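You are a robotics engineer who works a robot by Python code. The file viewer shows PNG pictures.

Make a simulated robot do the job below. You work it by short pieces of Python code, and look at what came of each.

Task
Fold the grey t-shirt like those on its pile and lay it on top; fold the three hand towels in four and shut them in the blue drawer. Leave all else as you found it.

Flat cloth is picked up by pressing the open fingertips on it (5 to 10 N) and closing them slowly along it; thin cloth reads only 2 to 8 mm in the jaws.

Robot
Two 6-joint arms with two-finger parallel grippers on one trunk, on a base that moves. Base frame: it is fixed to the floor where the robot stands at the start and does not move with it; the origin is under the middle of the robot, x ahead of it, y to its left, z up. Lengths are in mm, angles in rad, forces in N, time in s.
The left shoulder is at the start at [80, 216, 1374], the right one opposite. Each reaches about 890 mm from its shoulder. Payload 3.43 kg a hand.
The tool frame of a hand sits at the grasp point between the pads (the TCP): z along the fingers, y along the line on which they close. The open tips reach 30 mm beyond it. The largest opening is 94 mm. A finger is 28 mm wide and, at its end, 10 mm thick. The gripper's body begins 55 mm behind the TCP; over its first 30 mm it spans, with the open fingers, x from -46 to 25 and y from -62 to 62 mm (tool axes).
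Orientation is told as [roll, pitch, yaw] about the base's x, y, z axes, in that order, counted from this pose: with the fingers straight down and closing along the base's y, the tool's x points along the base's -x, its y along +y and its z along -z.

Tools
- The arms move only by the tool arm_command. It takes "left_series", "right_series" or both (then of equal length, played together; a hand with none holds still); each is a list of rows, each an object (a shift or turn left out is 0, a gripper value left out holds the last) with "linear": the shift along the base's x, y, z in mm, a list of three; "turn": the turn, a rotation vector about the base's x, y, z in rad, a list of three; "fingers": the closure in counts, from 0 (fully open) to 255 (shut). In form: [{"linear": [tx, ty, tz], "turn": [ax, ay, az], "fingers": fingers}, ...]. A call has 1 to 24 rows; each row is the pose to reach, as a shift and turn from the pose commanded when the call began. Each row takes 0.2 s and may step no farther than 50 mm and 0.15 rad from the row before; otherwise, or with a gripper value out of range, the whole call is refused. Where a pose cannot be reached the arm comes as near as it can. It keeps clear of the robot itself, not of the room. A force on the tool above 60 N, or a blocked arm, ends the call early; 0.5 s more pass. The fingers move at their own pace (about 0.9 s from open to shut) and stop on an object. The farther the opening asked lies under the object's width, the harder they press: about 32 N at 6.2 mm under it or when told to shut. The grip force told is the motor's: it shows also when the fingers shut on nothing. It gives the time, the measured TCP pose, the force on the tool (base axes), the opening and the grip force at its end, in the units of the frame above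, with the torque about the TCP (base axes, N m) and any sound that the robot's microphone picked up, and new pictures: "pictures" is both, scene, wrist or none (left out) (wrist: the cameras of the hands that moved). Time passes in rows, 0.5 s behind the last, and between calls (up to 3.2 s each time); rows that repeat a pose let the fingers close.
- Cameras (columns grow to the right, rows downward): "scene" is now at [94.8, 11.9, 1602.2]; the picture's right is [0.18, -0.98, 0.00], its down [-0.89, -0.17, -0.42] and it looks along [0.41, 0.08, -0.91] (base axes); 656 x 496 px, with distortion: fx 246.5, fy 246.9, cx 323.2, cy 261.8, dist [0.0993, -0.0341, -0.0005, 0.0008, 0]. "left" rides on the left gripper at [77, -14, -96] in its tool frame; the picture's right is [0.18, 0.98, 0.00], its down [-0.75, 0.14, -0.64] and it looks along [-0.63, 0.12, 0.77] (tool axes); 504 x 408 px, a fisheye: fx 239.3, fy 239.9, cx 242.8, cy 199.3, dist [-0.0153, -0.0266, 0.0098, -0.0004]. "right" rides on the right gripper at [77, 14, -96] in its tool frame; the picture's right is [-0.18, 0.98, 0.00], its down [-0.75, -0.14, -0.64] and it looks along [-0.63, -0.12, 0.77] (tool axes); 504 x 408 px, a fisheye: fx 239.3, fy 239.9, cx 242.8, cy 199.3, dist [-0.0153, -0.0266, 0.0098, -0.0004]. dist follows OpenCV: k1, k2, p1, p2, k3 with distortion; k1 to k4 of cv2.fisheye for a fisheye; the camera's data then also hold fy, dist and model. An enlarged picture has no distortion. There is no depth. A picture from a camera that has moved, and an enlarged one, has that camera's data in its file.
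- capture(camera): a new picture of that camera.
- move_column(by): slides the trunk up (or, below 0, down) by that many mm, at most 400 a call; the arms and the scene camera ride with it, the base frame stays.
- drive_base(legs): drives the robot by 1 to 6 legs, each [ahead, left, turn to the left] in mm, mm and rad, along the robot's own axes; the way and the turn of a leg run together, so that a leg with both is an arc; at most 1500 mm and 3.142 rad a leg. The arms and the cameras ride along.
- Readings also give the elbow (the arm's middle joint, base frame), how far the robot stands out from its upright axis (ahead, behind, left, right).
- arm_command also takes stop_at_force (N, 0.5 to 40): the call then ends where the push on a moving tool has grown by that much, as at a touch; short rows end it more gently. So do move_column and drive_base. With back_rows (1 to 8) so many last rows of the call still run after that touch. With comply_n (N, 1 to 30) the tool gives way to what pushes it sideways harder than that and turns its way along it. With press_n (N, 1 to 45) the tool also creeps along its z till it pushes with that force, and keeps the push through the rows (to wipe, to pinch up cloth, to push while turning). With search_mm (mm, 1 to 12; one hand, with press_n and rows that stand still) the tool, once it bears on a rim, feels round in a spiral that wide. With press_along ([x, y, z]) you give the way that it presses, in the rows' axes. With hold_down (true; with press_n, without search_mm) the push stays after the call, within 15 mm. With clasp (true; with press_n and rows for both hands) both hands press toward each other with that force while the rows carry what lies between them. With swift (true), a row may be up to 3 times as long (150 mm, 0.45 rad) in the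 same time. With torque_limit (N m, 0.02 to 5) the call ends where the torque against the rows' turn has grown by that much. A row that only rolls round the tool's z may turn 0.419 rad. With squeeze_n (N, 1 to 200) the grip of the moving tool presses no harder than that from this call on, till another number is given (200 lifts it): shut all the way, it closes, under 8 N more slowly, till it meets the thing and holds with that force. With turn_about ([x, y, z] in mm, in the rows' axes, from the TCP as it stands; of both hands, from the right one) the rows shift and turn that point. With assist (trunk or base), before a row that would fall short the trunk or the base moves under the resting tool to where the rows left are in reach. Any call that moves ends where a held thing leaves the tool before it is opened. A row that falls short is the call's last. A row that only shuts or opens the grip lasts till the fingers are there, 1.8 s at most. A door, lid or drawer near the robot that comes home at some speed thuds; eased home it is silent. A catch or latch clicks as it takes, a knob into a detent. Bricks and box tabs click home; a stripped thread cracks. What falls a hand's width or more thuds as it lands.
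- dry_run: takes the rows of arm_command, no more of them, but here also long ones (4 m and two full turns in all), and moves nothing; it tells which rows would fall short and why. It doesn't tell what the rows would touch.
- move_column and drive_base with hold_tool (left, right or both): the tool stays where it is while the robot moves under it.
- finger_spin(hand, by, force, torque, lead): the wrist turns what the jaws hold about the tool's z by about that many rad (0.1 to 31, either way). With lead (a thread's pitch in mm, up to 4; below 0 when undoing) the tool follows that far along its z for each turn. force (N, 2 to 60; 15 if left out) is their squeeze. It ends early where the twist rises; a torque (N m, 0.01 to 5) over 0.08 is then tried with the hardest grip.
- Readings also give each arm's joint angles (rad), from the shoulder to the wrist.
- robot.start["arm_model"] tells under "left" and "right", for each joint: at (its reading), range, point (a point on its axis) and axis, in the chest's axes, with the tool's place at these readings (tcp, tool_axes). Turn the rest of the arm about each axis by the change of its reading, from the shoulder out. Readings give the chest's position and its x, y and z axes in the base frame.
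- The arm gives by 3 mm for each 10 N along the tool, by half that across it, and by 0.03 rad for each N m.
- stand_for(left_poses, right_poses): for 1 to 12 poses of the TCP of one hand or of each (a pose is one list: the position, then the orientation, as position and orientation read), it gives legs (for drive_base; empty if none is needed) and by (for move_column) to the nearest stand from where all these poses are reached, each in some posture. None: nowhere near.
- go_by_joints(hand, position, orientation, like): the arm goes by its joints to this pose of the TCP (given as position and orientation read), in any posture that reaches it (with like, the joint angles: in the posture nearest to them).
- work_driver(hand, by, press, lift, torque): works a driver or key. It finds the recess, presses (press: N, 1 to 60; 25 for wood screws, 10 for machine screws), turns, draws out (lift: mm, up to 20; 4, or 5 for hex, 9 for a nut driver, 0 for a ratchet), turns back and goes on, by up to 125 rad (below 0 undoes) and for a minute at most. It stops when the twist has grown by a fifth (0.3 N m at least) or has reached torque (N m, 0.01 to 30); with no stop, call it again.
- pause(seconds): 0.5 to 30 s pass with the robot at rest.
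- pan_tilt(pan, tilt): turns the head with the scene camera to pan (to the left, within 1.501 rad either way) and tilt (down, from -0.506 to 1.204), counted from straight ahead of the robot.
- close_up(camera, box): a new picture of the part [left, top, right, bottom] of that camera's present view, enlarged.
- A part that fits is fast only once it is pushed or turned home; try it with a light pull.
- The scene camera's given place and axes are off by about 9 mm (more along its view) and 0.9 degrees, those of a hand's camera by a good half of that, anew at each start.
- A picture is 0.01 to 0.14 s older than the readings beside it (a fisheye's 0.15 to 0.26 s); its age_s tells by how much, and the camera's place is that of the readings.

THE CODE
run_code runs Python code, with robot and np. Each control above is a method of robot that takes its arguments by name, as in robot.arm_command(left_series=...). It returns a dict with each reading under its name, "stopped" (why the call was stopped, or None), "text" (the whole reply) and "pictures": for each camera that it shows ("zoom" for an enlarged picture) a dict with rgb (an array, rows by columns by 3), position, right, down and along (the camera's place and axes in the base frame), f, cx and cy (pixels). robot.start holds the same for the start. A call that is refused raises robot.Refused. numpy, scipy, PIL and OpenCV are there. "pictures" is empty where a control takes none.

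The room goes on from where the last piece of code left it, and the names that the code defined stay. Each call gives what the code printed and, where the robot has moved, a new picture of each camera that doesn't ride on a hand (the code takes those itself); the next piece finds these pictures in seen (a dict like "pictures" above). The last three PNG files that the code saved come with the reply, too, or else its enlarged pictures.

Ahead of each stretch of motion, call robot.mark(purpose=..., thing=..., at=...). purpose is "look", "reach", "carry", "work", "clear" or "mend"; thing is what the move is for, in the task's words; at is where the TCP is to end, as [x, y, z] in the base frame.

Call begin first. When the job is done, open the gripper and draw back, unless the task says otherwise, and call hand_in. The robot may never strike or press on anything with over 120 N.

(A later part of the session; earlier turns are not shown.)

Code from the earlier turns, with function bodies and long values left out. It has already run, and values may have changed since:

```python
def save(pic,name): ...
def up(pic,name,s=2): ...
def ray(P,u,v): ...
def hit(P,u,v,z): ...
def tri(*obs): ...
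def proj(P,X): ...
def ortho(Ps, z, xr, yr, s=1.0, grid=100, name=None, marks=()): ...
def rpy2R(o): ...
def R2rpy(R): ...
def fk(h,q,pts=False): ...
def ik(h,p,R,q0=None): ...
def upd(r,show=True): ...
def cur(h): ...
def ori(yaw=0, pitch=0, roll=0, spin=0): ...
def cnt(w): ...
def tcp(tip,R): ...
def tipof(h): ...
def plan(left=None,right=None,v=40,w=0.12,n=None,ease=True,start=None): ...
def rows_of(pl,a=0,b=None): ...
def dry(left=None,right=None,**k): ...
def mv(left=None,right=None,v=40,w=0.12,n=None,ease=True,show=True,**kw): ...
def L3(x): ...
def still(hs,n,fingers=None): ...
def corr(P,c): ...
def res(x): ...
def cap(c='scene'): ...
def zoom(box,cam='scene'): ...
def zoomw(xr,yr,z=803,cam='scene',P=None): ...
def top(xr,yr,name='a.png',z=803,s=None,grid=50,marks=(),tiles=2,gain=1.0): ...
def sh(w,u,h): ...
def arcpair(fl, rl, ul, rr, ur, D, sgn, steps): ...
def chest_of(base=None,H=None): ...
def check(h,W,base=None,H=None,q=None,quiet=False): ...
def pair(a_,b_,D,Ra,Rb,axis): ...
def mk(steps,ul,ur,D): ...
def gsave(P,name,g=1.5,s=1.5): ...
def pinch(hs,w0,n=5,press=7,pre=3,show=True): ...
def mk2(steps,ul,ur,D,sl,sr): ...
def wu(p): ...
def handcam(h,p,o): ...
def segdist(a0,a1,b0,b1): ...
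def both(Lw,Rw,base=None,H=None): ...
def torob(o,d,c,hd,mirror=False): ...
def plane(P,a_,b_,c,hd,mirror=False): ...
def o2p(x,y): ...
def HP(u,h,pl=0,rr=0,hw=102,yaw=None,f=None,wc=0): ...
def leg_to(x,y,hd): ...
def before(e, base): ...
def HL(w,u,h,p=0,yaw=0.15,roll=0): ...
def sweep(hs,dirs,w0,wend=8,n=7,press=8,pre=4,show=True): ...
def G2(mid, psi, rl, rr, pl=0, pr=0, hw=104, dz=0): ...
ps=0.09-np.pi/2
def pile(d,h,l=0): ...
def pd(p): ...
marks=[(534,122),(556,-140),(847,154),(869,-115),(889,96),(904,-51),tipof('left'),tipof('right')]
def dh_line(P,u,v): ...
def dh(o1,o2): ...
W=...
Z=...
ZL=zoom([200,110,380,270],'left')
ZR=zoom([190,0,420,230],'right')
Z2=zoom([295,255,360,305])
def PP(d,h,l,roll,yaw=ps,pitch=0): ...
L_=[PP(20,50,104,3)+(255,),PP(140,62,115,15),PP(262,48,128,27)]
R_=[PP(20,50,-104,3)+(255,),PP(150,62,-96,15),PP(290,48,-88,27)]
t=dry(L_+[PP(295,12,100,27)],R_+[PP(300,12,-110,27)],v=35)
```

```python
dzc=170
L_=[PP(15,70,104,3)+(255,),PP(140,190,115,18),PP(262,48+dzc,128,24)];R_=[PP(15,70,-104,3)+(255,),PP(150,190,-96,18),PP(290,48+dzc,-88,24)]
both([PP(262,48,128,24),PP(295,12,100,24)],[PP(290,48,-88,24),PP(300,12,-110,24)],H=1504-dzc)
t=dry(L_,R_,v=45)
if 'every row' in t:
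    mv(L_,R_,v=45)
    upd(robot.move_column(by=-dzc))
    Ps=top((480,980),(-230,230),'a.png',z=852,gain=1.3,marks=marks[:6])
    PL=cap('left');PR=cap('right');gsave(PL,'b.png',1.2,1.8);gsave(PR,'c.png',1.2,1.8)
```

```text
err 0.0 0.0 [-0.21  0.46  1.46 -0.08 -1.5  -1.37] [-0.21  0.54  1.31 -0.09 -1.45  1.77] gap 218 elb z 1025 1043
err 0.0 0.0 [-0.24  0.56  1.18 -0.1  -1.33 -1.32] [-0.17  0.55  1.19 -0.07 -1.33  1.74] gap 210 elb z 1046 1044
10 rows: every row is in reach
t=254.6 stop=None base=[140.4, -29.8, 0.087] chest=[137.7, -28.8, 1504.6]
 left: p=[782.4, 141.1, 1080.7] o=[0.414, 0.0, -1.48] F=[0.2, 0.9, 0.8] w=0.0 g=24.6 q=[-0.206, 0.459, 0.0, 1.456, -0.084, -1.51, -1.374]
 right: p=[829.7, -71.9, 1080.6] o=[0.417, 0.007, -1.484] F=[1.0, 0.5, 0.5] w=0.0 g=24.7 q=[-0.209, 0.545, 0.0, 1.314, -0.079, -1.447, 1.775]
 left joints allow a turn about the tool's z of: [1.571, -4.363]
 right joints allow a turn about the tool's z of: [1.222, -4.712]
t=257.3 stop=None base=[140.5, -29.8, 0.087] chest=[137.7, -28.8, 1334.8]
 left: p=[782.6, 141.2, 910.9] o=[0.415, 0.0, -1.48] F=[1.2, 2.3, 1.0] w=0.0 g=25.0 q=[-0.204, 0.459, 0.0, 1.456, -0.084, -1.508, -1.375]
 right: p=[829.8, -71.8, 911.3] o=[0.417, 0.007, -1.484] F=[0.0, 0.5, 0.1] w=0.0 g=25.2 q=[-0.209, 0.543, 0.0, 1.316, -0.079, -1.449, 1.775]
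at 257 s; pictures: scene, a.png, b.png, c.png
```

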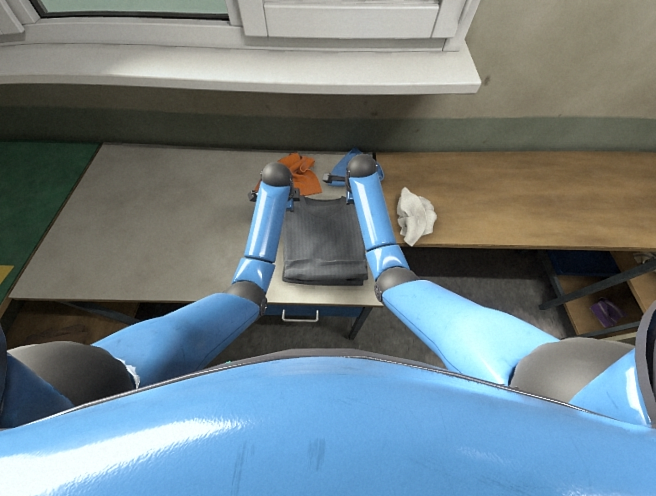

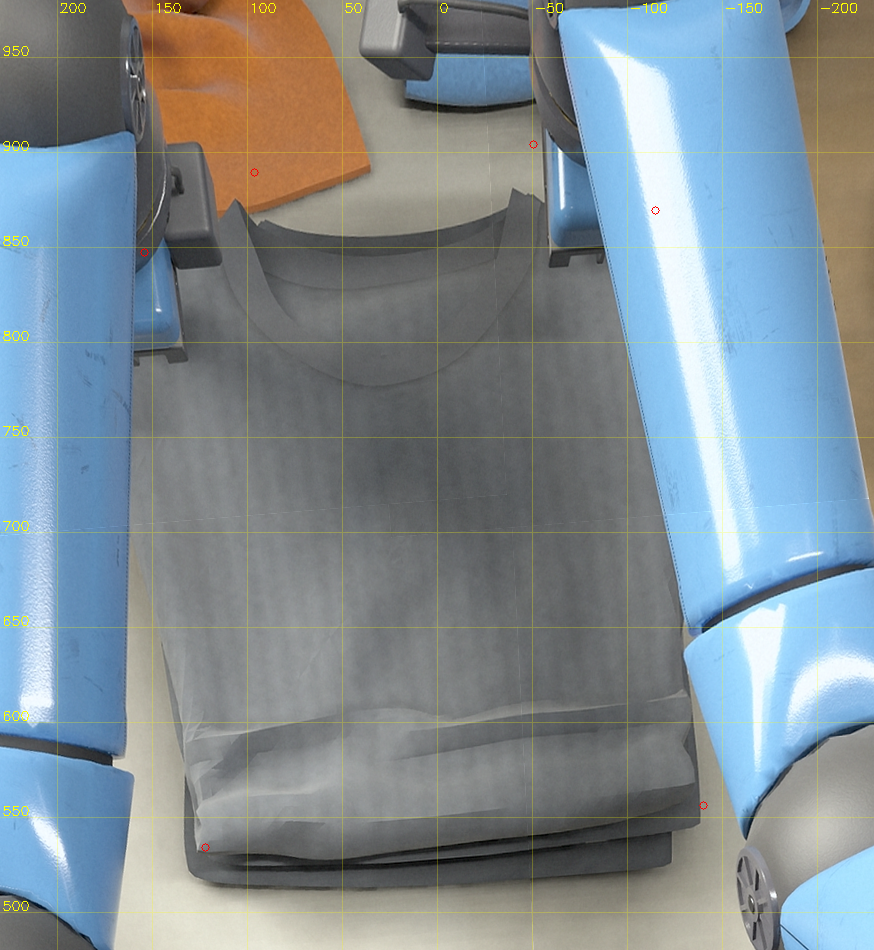

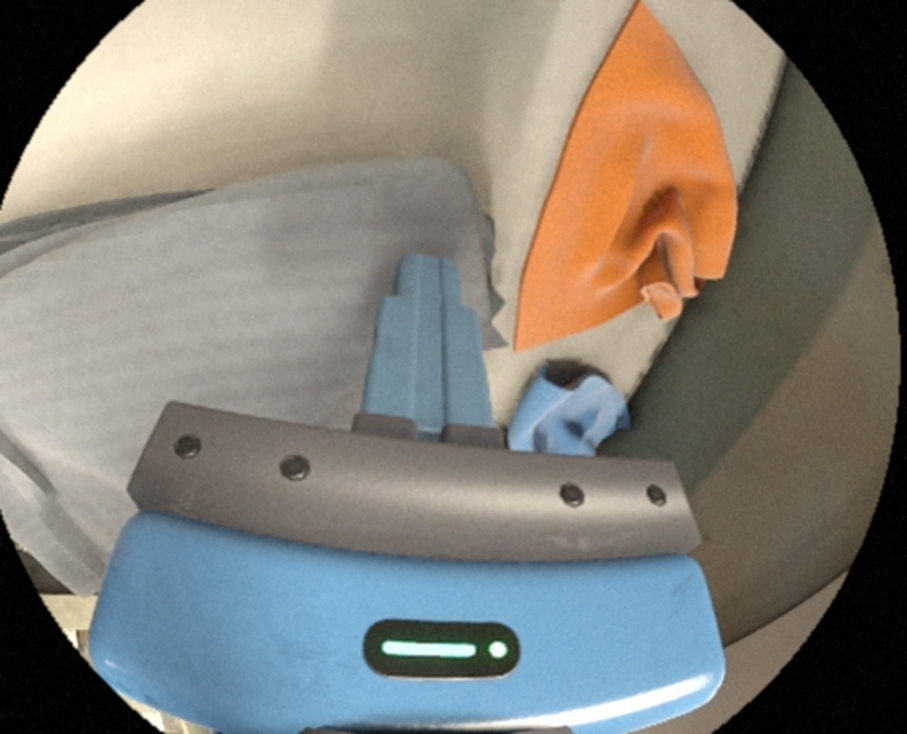

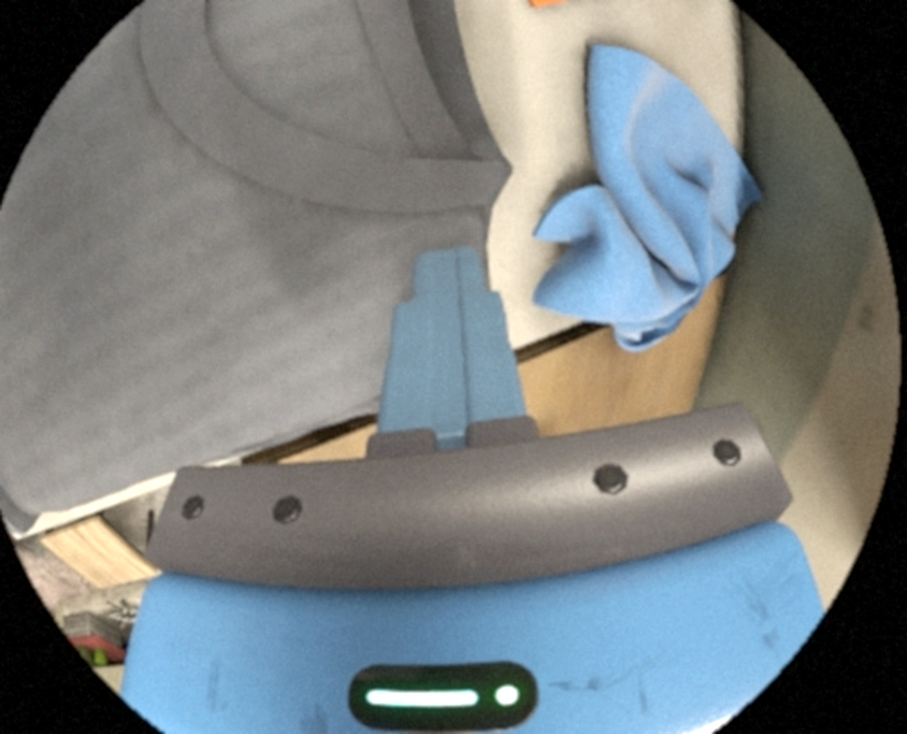

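```python
P=Ps[0]
def o2w(u,v,xr=(480,980),yr=(-230,230),z=852):
    s=min(1300/(yr[1]-yr[0]),950/(xr[1]-xr[0]));return np.array([xr[1]-v/s,yr[1]-u/s,z])
def sobs(u,v,**k):
    uv=proj(P,[o2w(u,v,**k)])[0];return (P,uv[0],uv[1])
for a,b in [(sobs(513,190),(PR,512/1.8,168/1.8)),(sobs(236,200),(PL,508/1.8,346/1.8)),(sobs(262,221),(PL,505/1.8,302/1.8))]:
    X,e=tri(a,b);print(X,e,pd(X))
# collar seam curve: find the height at which both views agree
seam=[o2w(*q) for q in [(222,262),(250,318),(300,365),(370,385),(440,368),(490,325),(520,265),(535,215)]]
seamR=[(140,40),(165,115),(225,170),(300,203),(380,213),(480,205)]
for h in (5,10,15,20,25,30):
    A=np.array([hit(P,*proj(P,[p])[0],835+h)[:2] for p in seam]);A=np.concatenate([np.linspace(A[i],A[i+1],20) for i in range(len(A)-1)])
    B=np.array([hit(PR,u/1.8,v/1.8,835+h)[:2] for u,v in seamR]);print(h,[round(np.linalg.norm(A-b,axis=1).min(),1) for b in B])
print(pd(hit(PL,460/1.8,170/1.8,850)),pd(hit(PL,400/1.8,158/1.8,850)),pd(hit(PL,220/1.8,188/1.8,850)))
```

```text
[887.3 -41.5 846.2] [2.0, 2.0] [338. -63.  11.]
[856.8 102.2 872.4] [0.3, 0.3] [321.  83.  37.]
[888.1  96.4 824.5] [0.1, 0.1] [351.  74. -10.]
5 [np.float64(30.9), np.float64(31.7), np.float64(25.7), np.float64(21.0), np.float64(16.5), np.float64(7.3)]
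10 [np.float64(25.9), np.float64(27.0), np.float64(21.9), np.float64(17.4), np.float64(13.9), np.float64(5.6)]
15 [np.float64(20.9), np.float64(22.3), np.float64(18.2), np.float64(13.9), np.float64(11.3), np.float64(4.5)]
20 [np.float64(15.8), np.float64(17.6), np.float64(14.5), np.float64(10.8), np.float64(8.7), np.float64(4.6)]
25 [np.float64(10.8), np.float64(12.9), np.float64(10.8), np.float64(8.0), np.float64(6.1), np.float64(5.8)]
30 [np.float64(5.8), np.float64(8.3), np.float64(7.0), np.float64(5.4), np.float64(3.5), np.float64(7.6)]
[285. 162.  15.] [259. 166.  15.] [192. 156.  15.]
at 257 s; pictures: none, as the robot has not moved
```

```python
mv([PP(258,30,122,24),PP(258,18,121,24)],[PP(286,30,-86,24),PP(286,20,-86,24)],v=12)
gsave(cap('left'),'b.png',1.2,1.8);gsave(cap('right'),'c.png',1.2,1.8)
```

```text
t=258.6 stop=None base=[140.5, -29.8, 0.087] chest=[137.6, -28.9, 1334.8]
 left: p=[778.6, 132.8, 881.0] o=[0.426, 0.0, -1.48] F=[1.7, 0.3, 4.2] w=0.0 g=24.9 q=[-0.223, 0.428, 0.0, 1.407, -0.094, -1.421, -1.349]
 right: p=[825.0, -70.6, 882.0] o=[0.417, -0.002, -1.484] F=[-0.9, -0.2, 2.0] w=0.0 g=24.9 q=[-0.218, 0.52, 0.0, 1.262, -0.091, -1.375, 1.787]
 left joints allow a turn about the tool's z of: [1.571, -4.363]
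 right joints allow a turn about the tool's z of: [1.222, -4.712]
at 259 s; pictures: scene, b.png, c.png
```

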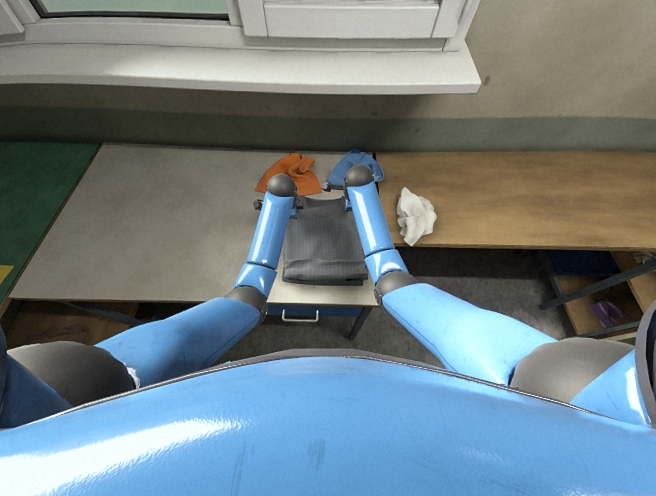

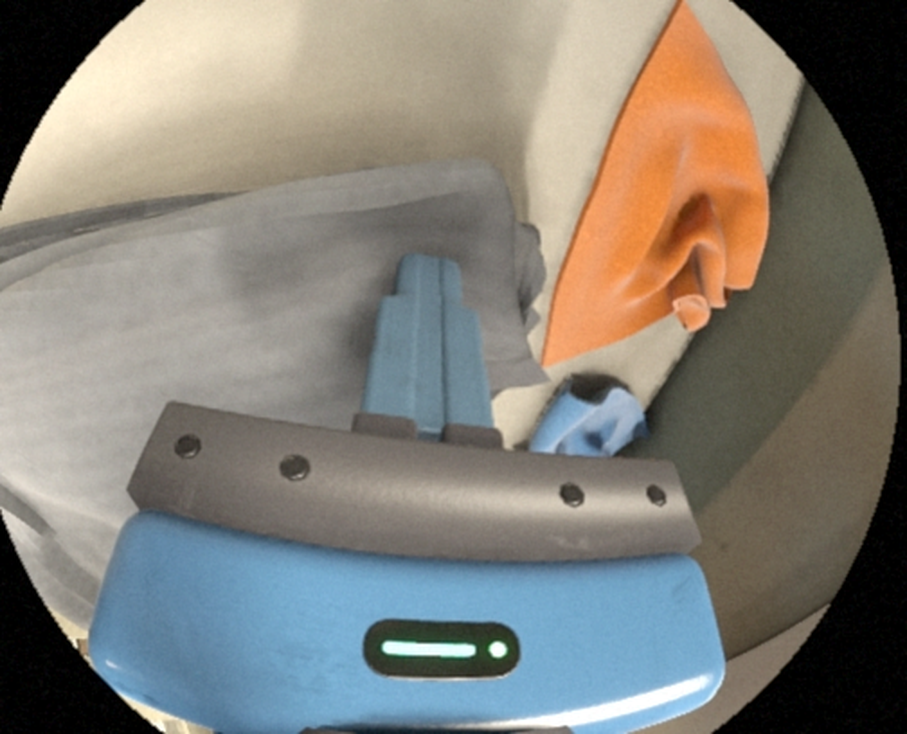

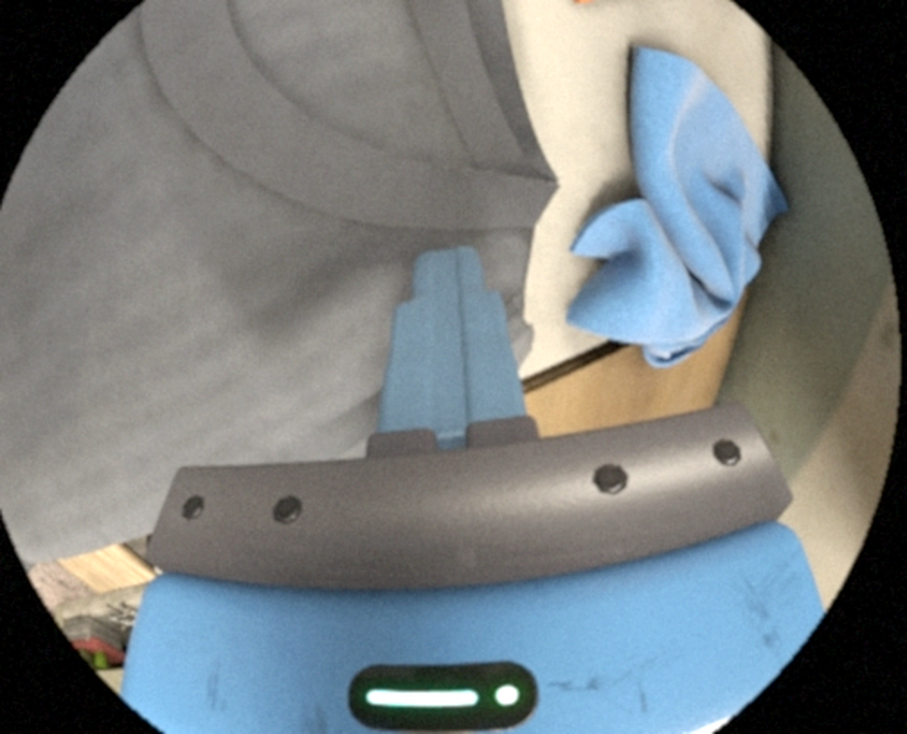

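```python
mv([PP(288,19,100,24)],[PP(304,19,-103,24)],v=9)
Ps=top((480,980),(-230,230),'a.png',z=858,gain=1.3,marks=marks[:6])
gsave(cap('left'),'b.png',1.2,1.8);gsave(cap('right'),'c.png',1.2,1.8)
```

```text
t=260.3 stop=None base=[140.5, -29.8, 0.087] chest=[138.1, -28.8, 1334.7]
 left: p=[810.9, 116.0, 880.3] o=[0.414, 0.002, -1.48] F=[0.2, 1.6, 1.0] w=0.0 g=25.0 q=[-0.246, 0.539, 0.0, 1.225, -0.103, -1.365, -1.321]
 right: p=[845.5, -85.4, 881.3] o=[0.417, -0.002, -1.475] F=[0.0, 2.3, 0.8] w=0.0 g=24.8 q=[-0.18, 0.569, 0.0, 1.18, -0.072, -1.337, 1.744]
 left joints allow a turn about the tool's z of: [1.571, -4.189]
 right joints allow a turn about the tool's z of: [1.222, -4.712]
at 260 s; pictures: scene, a.png, b.png, c.png
```

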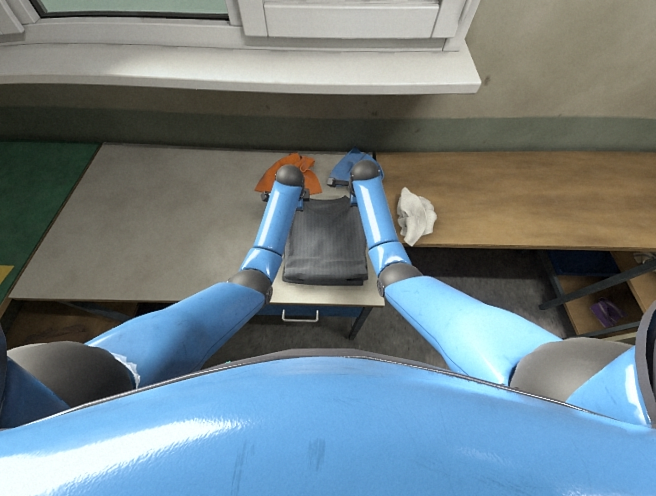

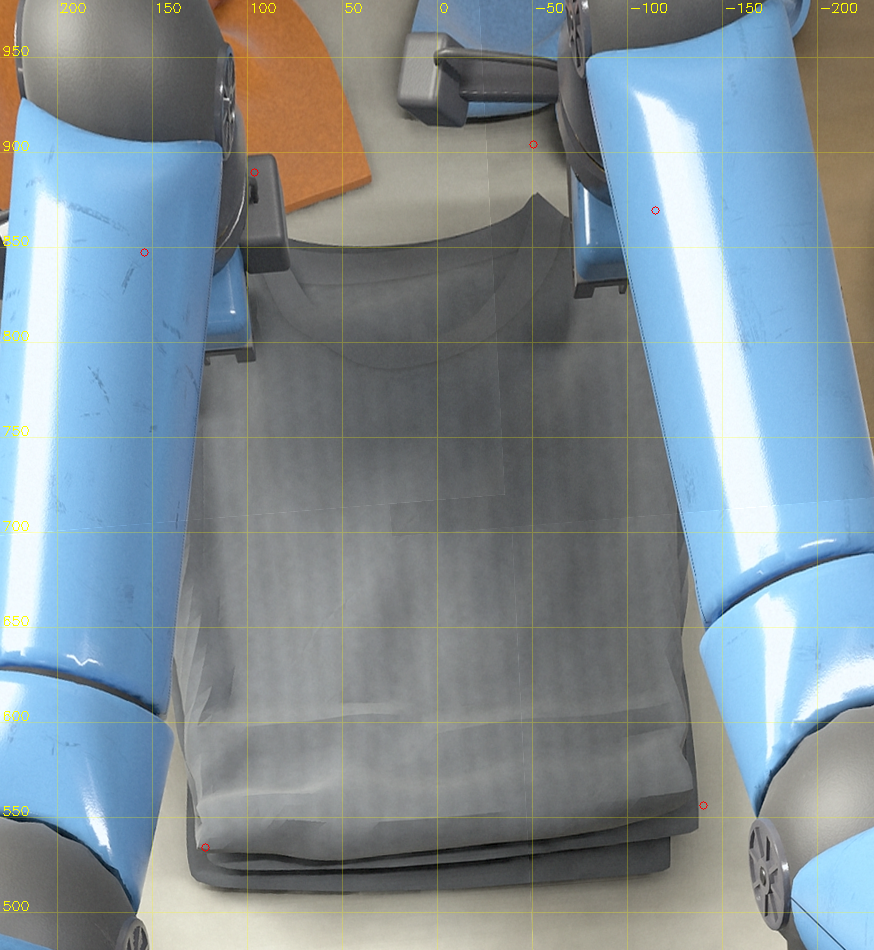

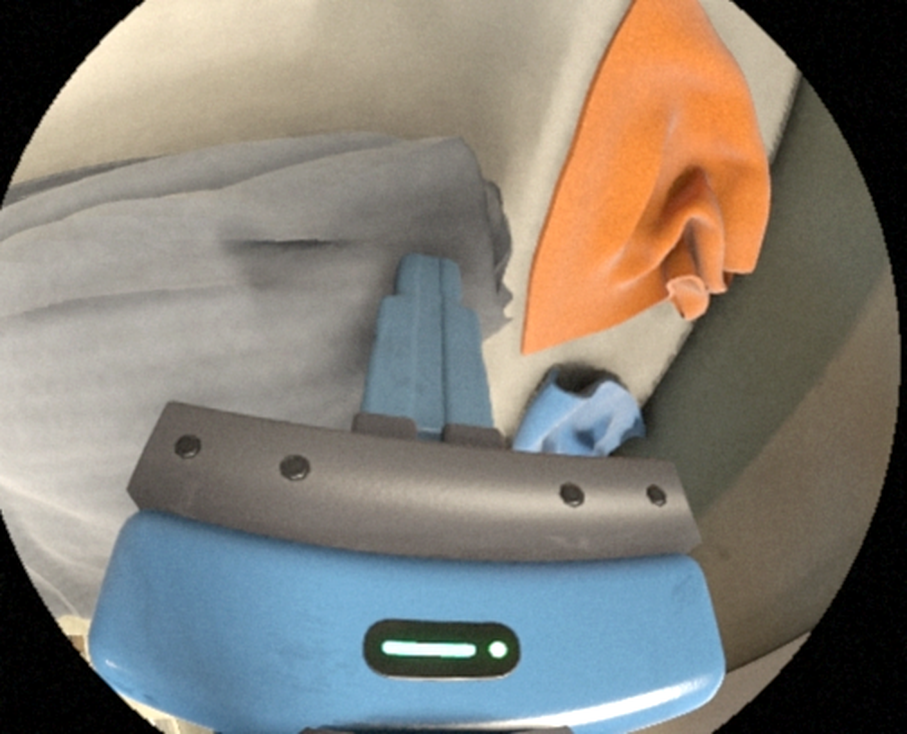

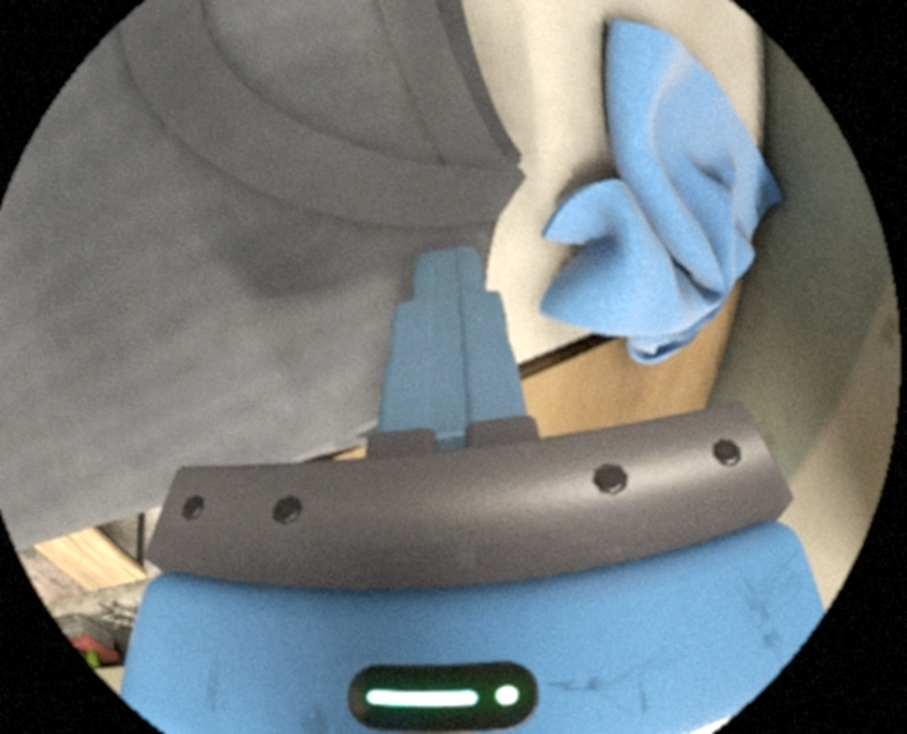

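```python
mv([PP(288,50,104,24),PP(270,62,160,22),PP(255,45,215,20)],[PP(304,50,-106,24),PP(290,62,-165,22),PP(272,45,-220,20)],v=30)
Ps=top((480,980),(-230,230),'a.png',z=850,gain=1.3,marks=marks[:6])
gsave(cap('left'),'b.png',1.2,1.8);gsave(cap('right'),'c.png',1.2,1.8)
```

```text
t=262.2 stop=None base=[140.5, -29.8, 0.087] chest=[138.0, -28.8, 1334.7]
 left: p=[768.8, 227.5, 907.7] o=[0.349, -0.005, -1.483] F=[1.4, 0.0, 0.7] w=0.0 g=24.9 q=[-0.028, 0.449, 0.0, 1.48, -0.005, -1.578, -1.541]
 right: p=[825.1, -204.6, 907.7] o=[0.358, 0.002, -1.482] F=[0.7, 0.8, 1.0] w=0.0 g=25.3 q=[0.038, 0.496, 0.0, 1.398, 0.016, -1.538, 1.534]
 left joints allow a turn about the tool's z of: [1.396, -4.538]
 right joints allow a turn about the tool's z of: [1.396, -4.538]
at 262 s; pictures: scene, a.png, b.png, c.png
```

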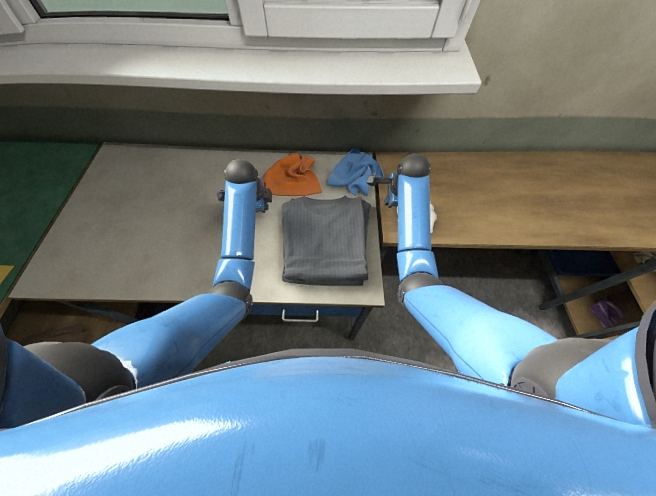

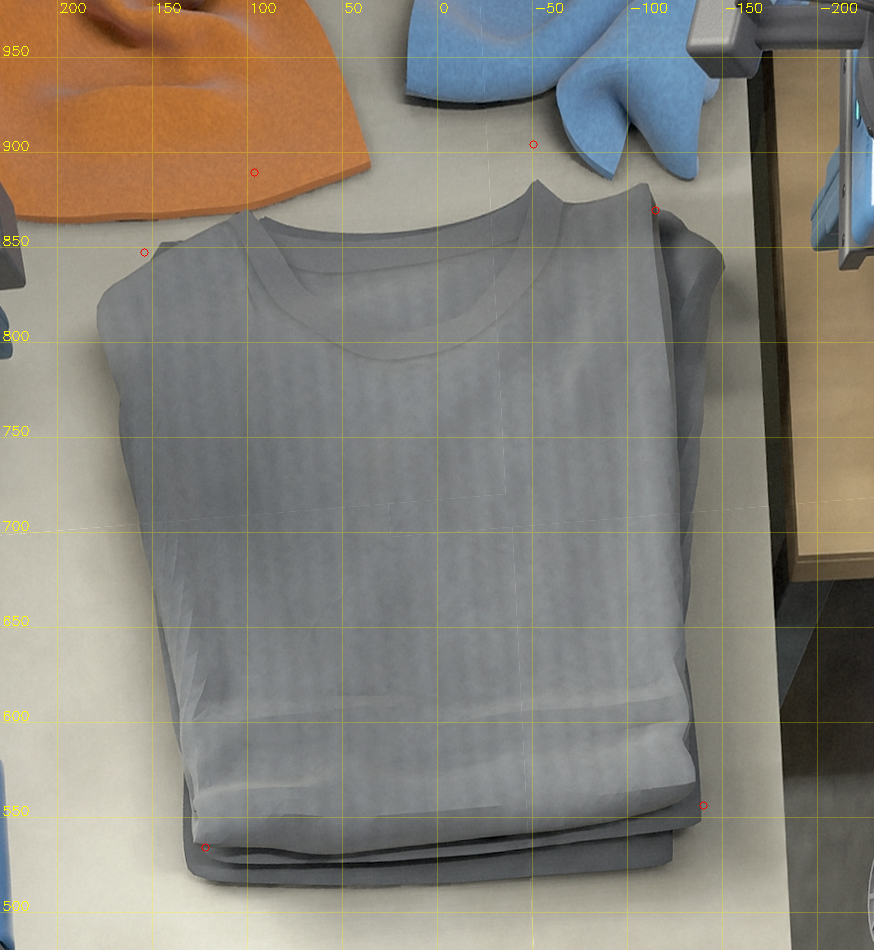

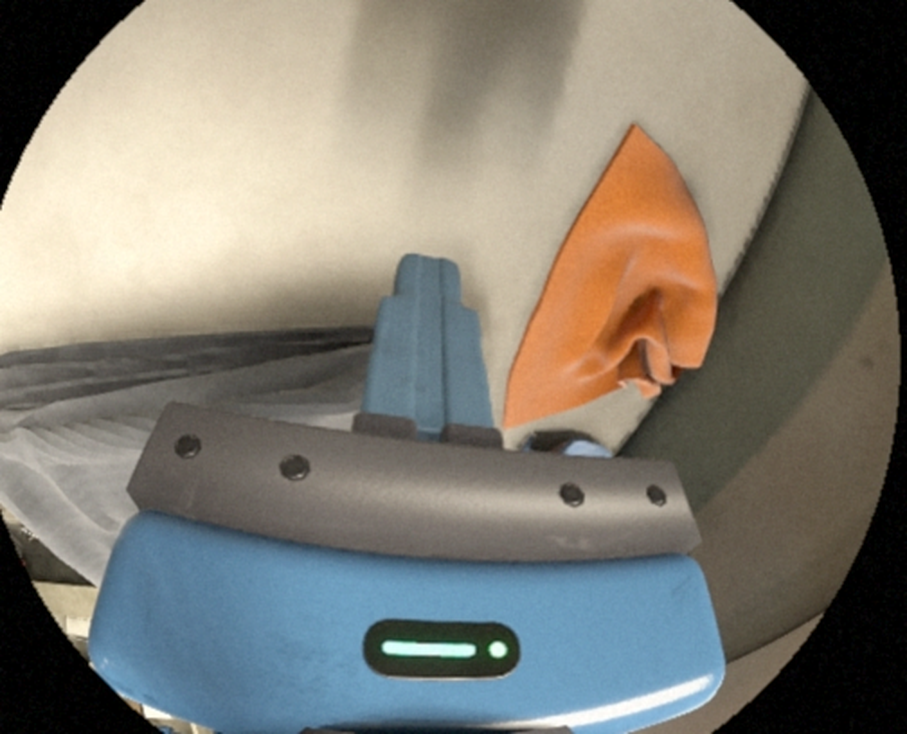

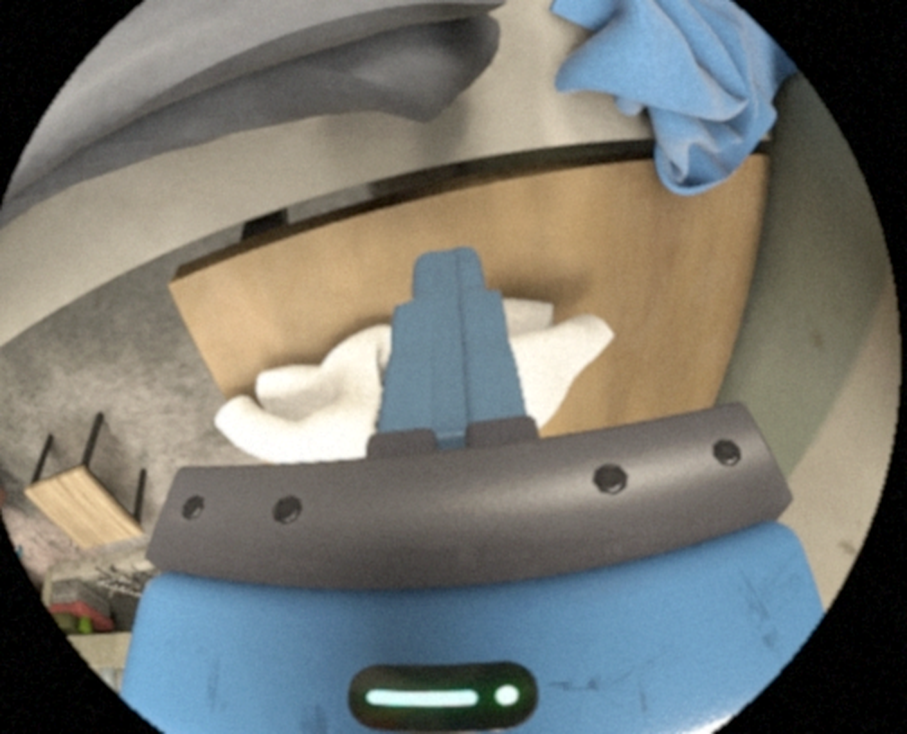

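```python
P=Ps[0];PR=cap('right');PL=cap('left')
X,e=tri(sobs(724,265,z=850),(PR,428/1.8,120/1.8));print(X,e,pd(X))
X,e=tri(sobs(645,184,z=850),(PR,503/1.8,2/1.8));print(X,e,pd(X))
for q in [(97,310),(105,295),(120,400),(140,530),(724,265),(708,340),(700,450)]:
    print(q,[pd(hit(*sobs(*q,z=850),z)) for z in (835,850,862)])
ZL=zoom([0,150,230,330],'left');gsave(ZL,'b.png',1.3,1.8)
ZR=zoom([100,0,300,130],'right');gsave(ZR,'c.png',1.3,1.8)
Lw=[PP(250,8,200,6)+(cnt(40),),PP(250,4,152,6)];Rw=[PP(268,0,-205,6)+(cnt(40),),PP(268,3,-150,6)]
dry(Lw,Rw)
```

```text
[ 842.8 -151.2  847.3] [0.3, 0.3] [ 284. -168.   12.]
[ 866.2 -107.8  867.7] [0.9, 0.9] [ 311. -127.   33.]
(97, 310) [array([300., 166.,   0.]), array([288., 163.,  15.]), array([278., 160.,  27.])]
(105, 295) [array([308., 161.,   0.]), array([295., 158.,  15.]), array([285., 155.,  27.])]
(120, 400) [array([251., 158.,   0.]), array([239., 155.,  15.]), array([230., 153.,  27.])]
(140, 530) [array([180., 153.,   0.]), array([170., 151.,  15.]), array([162., 148.,  27.])]
(724, 265) [array([ 294., -172.,    0.]), array([ 282., -168.,   15.]), array([ 272., -165.,   27.])]
(708, 340) [array([ 255., -160.,    0.]), array([ 243., -156.,   15.]), array([ 234., -153.,   27.])]
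(700, 450) [array([ 196., -150.,    0.]), array([ 186., -147.,   15.]), array([ 177., -144.,   27.])]
5 rows: every row is in reach
at 262 s; pictures: scene, b.png, c.png
```

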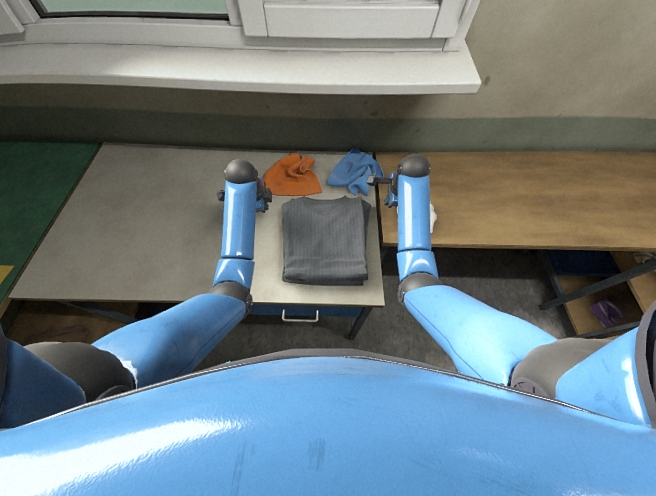

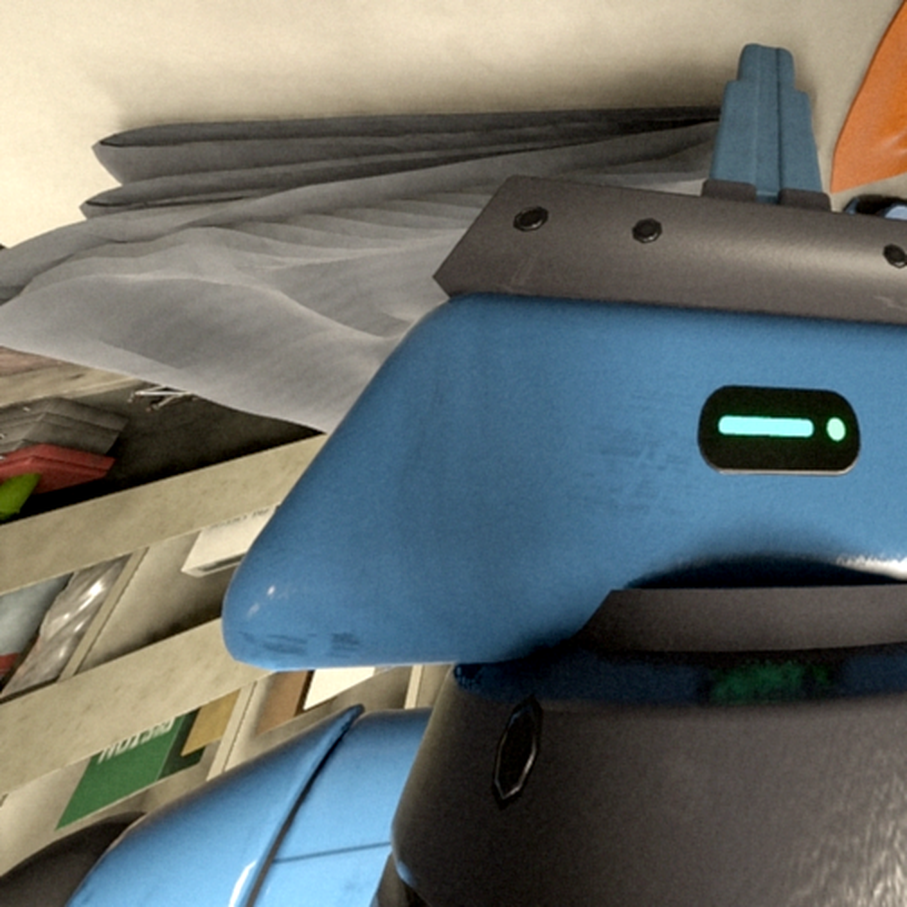

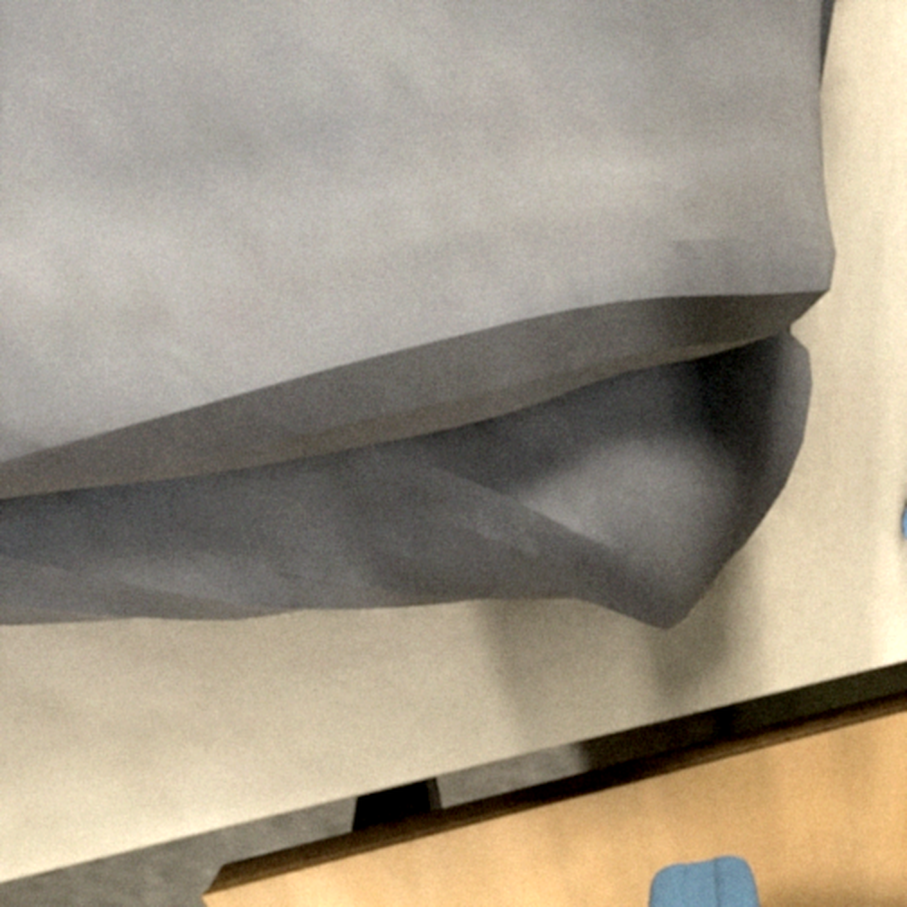

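```python
robot.mark(purpose='work',thing='grey t-shirt: pat its sides in',at=L3(pile(262,33,145)))
Lw=[PP(258,14,200,10)+(cnt(30),),PP(262,1,180,6),PP(262,4,143,6)];Rw=[PP(268,10,-210,10)+(cnt(26),),PP(266,-3,-188,6),PP(266,4,-143,6)]
mv(Lw,Rw,v=16)
mv([PP(262,8,175,6),PP(262,40,215,10)],[PP(266,8,-180,6),PP(266,50,-215,10)],v=25)
Ps=top((480,980),(-230,230),'a.png',z=850,gain=1.3,marks=marks[:6])
ZR=zoom([100,0,300,130],'right');gsave(ZR,'c.png',1.3,1.5)
```

```text
t=264.5 stop=None base=[140.4, -29.7, 0.087] chest=[137.1, -28.0, 1334.9]
 left: p=[790.2, 158.4, 871.7] o=[0.11, 0.01, -1.485] F=[0.6, 5.1, 4.2] w=30.0 g=0.0 q=[-0.157, 0.661, 0.0, 1.037, -0.028, -1.592, -1.419]
 right: p=[819.7, -127.3, 870.8] o=[0.098, -0.003, -1.484] F=[-0.1, -4.1, 4.8] w=26.1 g=0.1 q=[-0.101, 0.67, 0.0, 1.018, -0.014, -1.592, 1.67]
 left joints allow a turn about the tool's z of: [1.571, -4.363]
 right joints allow a turn about the tool's z of: [1.222, -4.538]
t=266.3 stop=None base=[140.5, -29.8, 0.087] chest=[138.1, -28.6, 1334.8]
 left: p=[781.2, 226.3, 902.2] o=[0.166, -0.011, -1.478] F=[0.1, 0.4, 0.6] w=30.0 g=0.0 q=[-0.028, 0.593, 0.0, 1.248, 0.005, -1.676, -1.536]
 right: p=[824.4, -200.4, 912.7] o=[0.174, 0.005, -1.473] F=[-0.7, 0.5, -0.8] w=26.1 g=0.1 q=[0.03, 0.613, 0.0, 1.248, 0.012, -1.686, 1.534]
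 left joints allow a turn about the tool's z of: [1.396, -4.538]
 right joints allow a turn about the tool's z of: [1.396, -4.538]
at 266 s; pictures: scene, a.png, c.png
```

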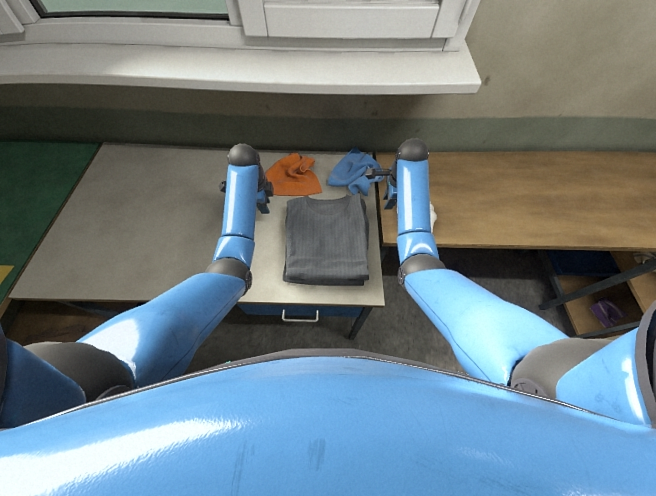

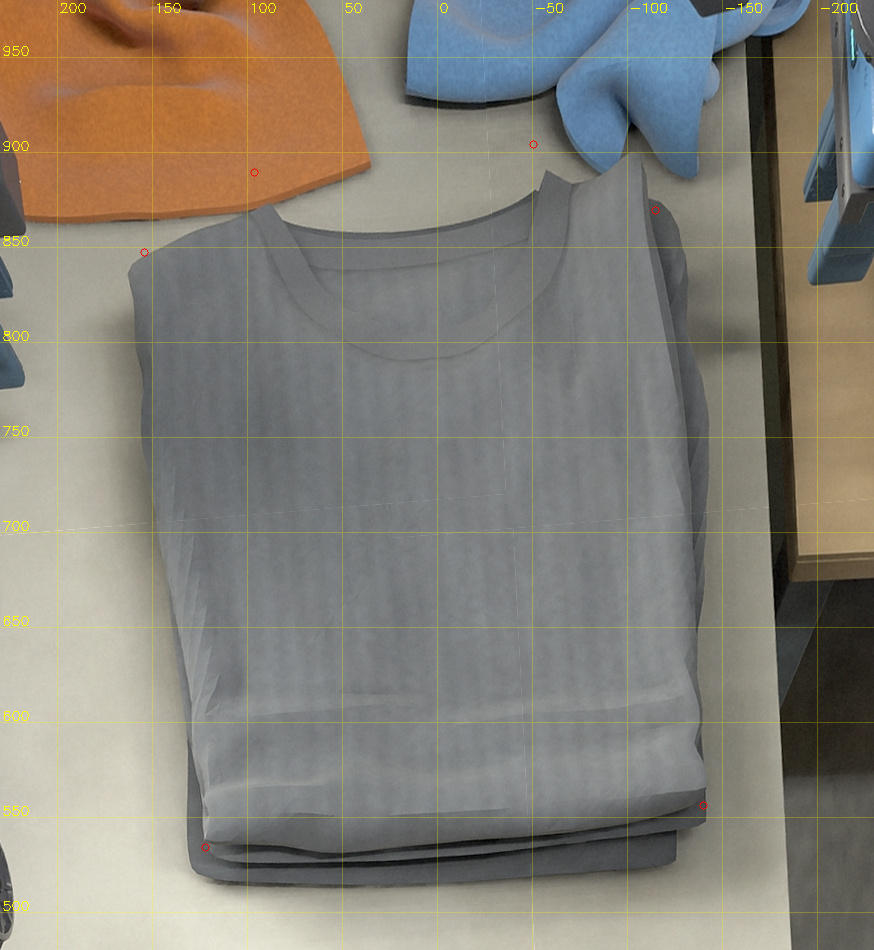

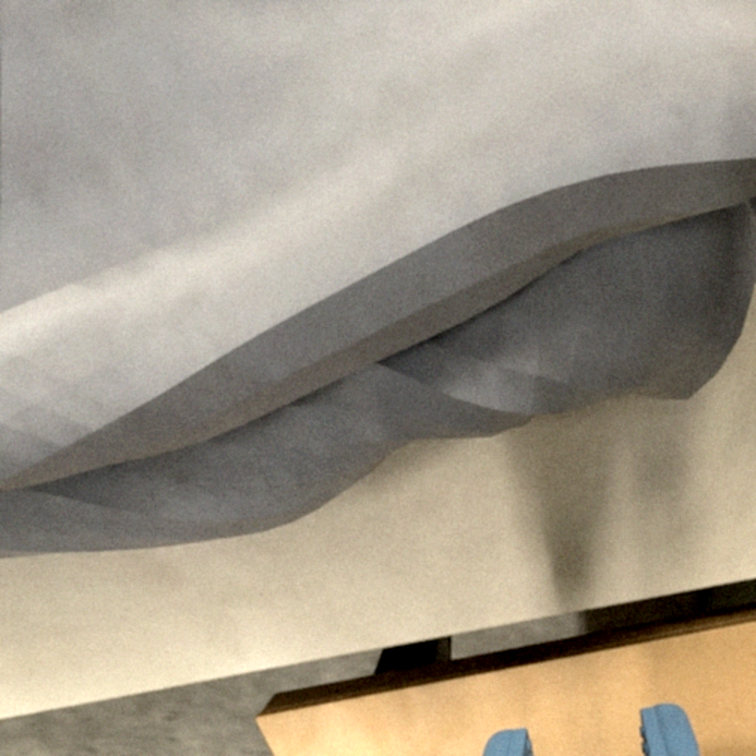

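```python
P=cap()
Zo=zoomw((890,1170),(20,330),z=820,P=P);gsave(Zo,'a.png',1.3,1.6)
Zb=zoomw((900,1200),(-210,30),z=820,P=P);gsave(Zb,'b.png',1.3,1.6)
PL=cap('left');PR=cap('right')
ZL=zoomw((890,1170),(20,330),z=820,cam='left',P=PL);gsave(ZL,'c.png',1.2,1.8)
```

```text
at 266 s; pictures: a.png, b.png, c.png
```

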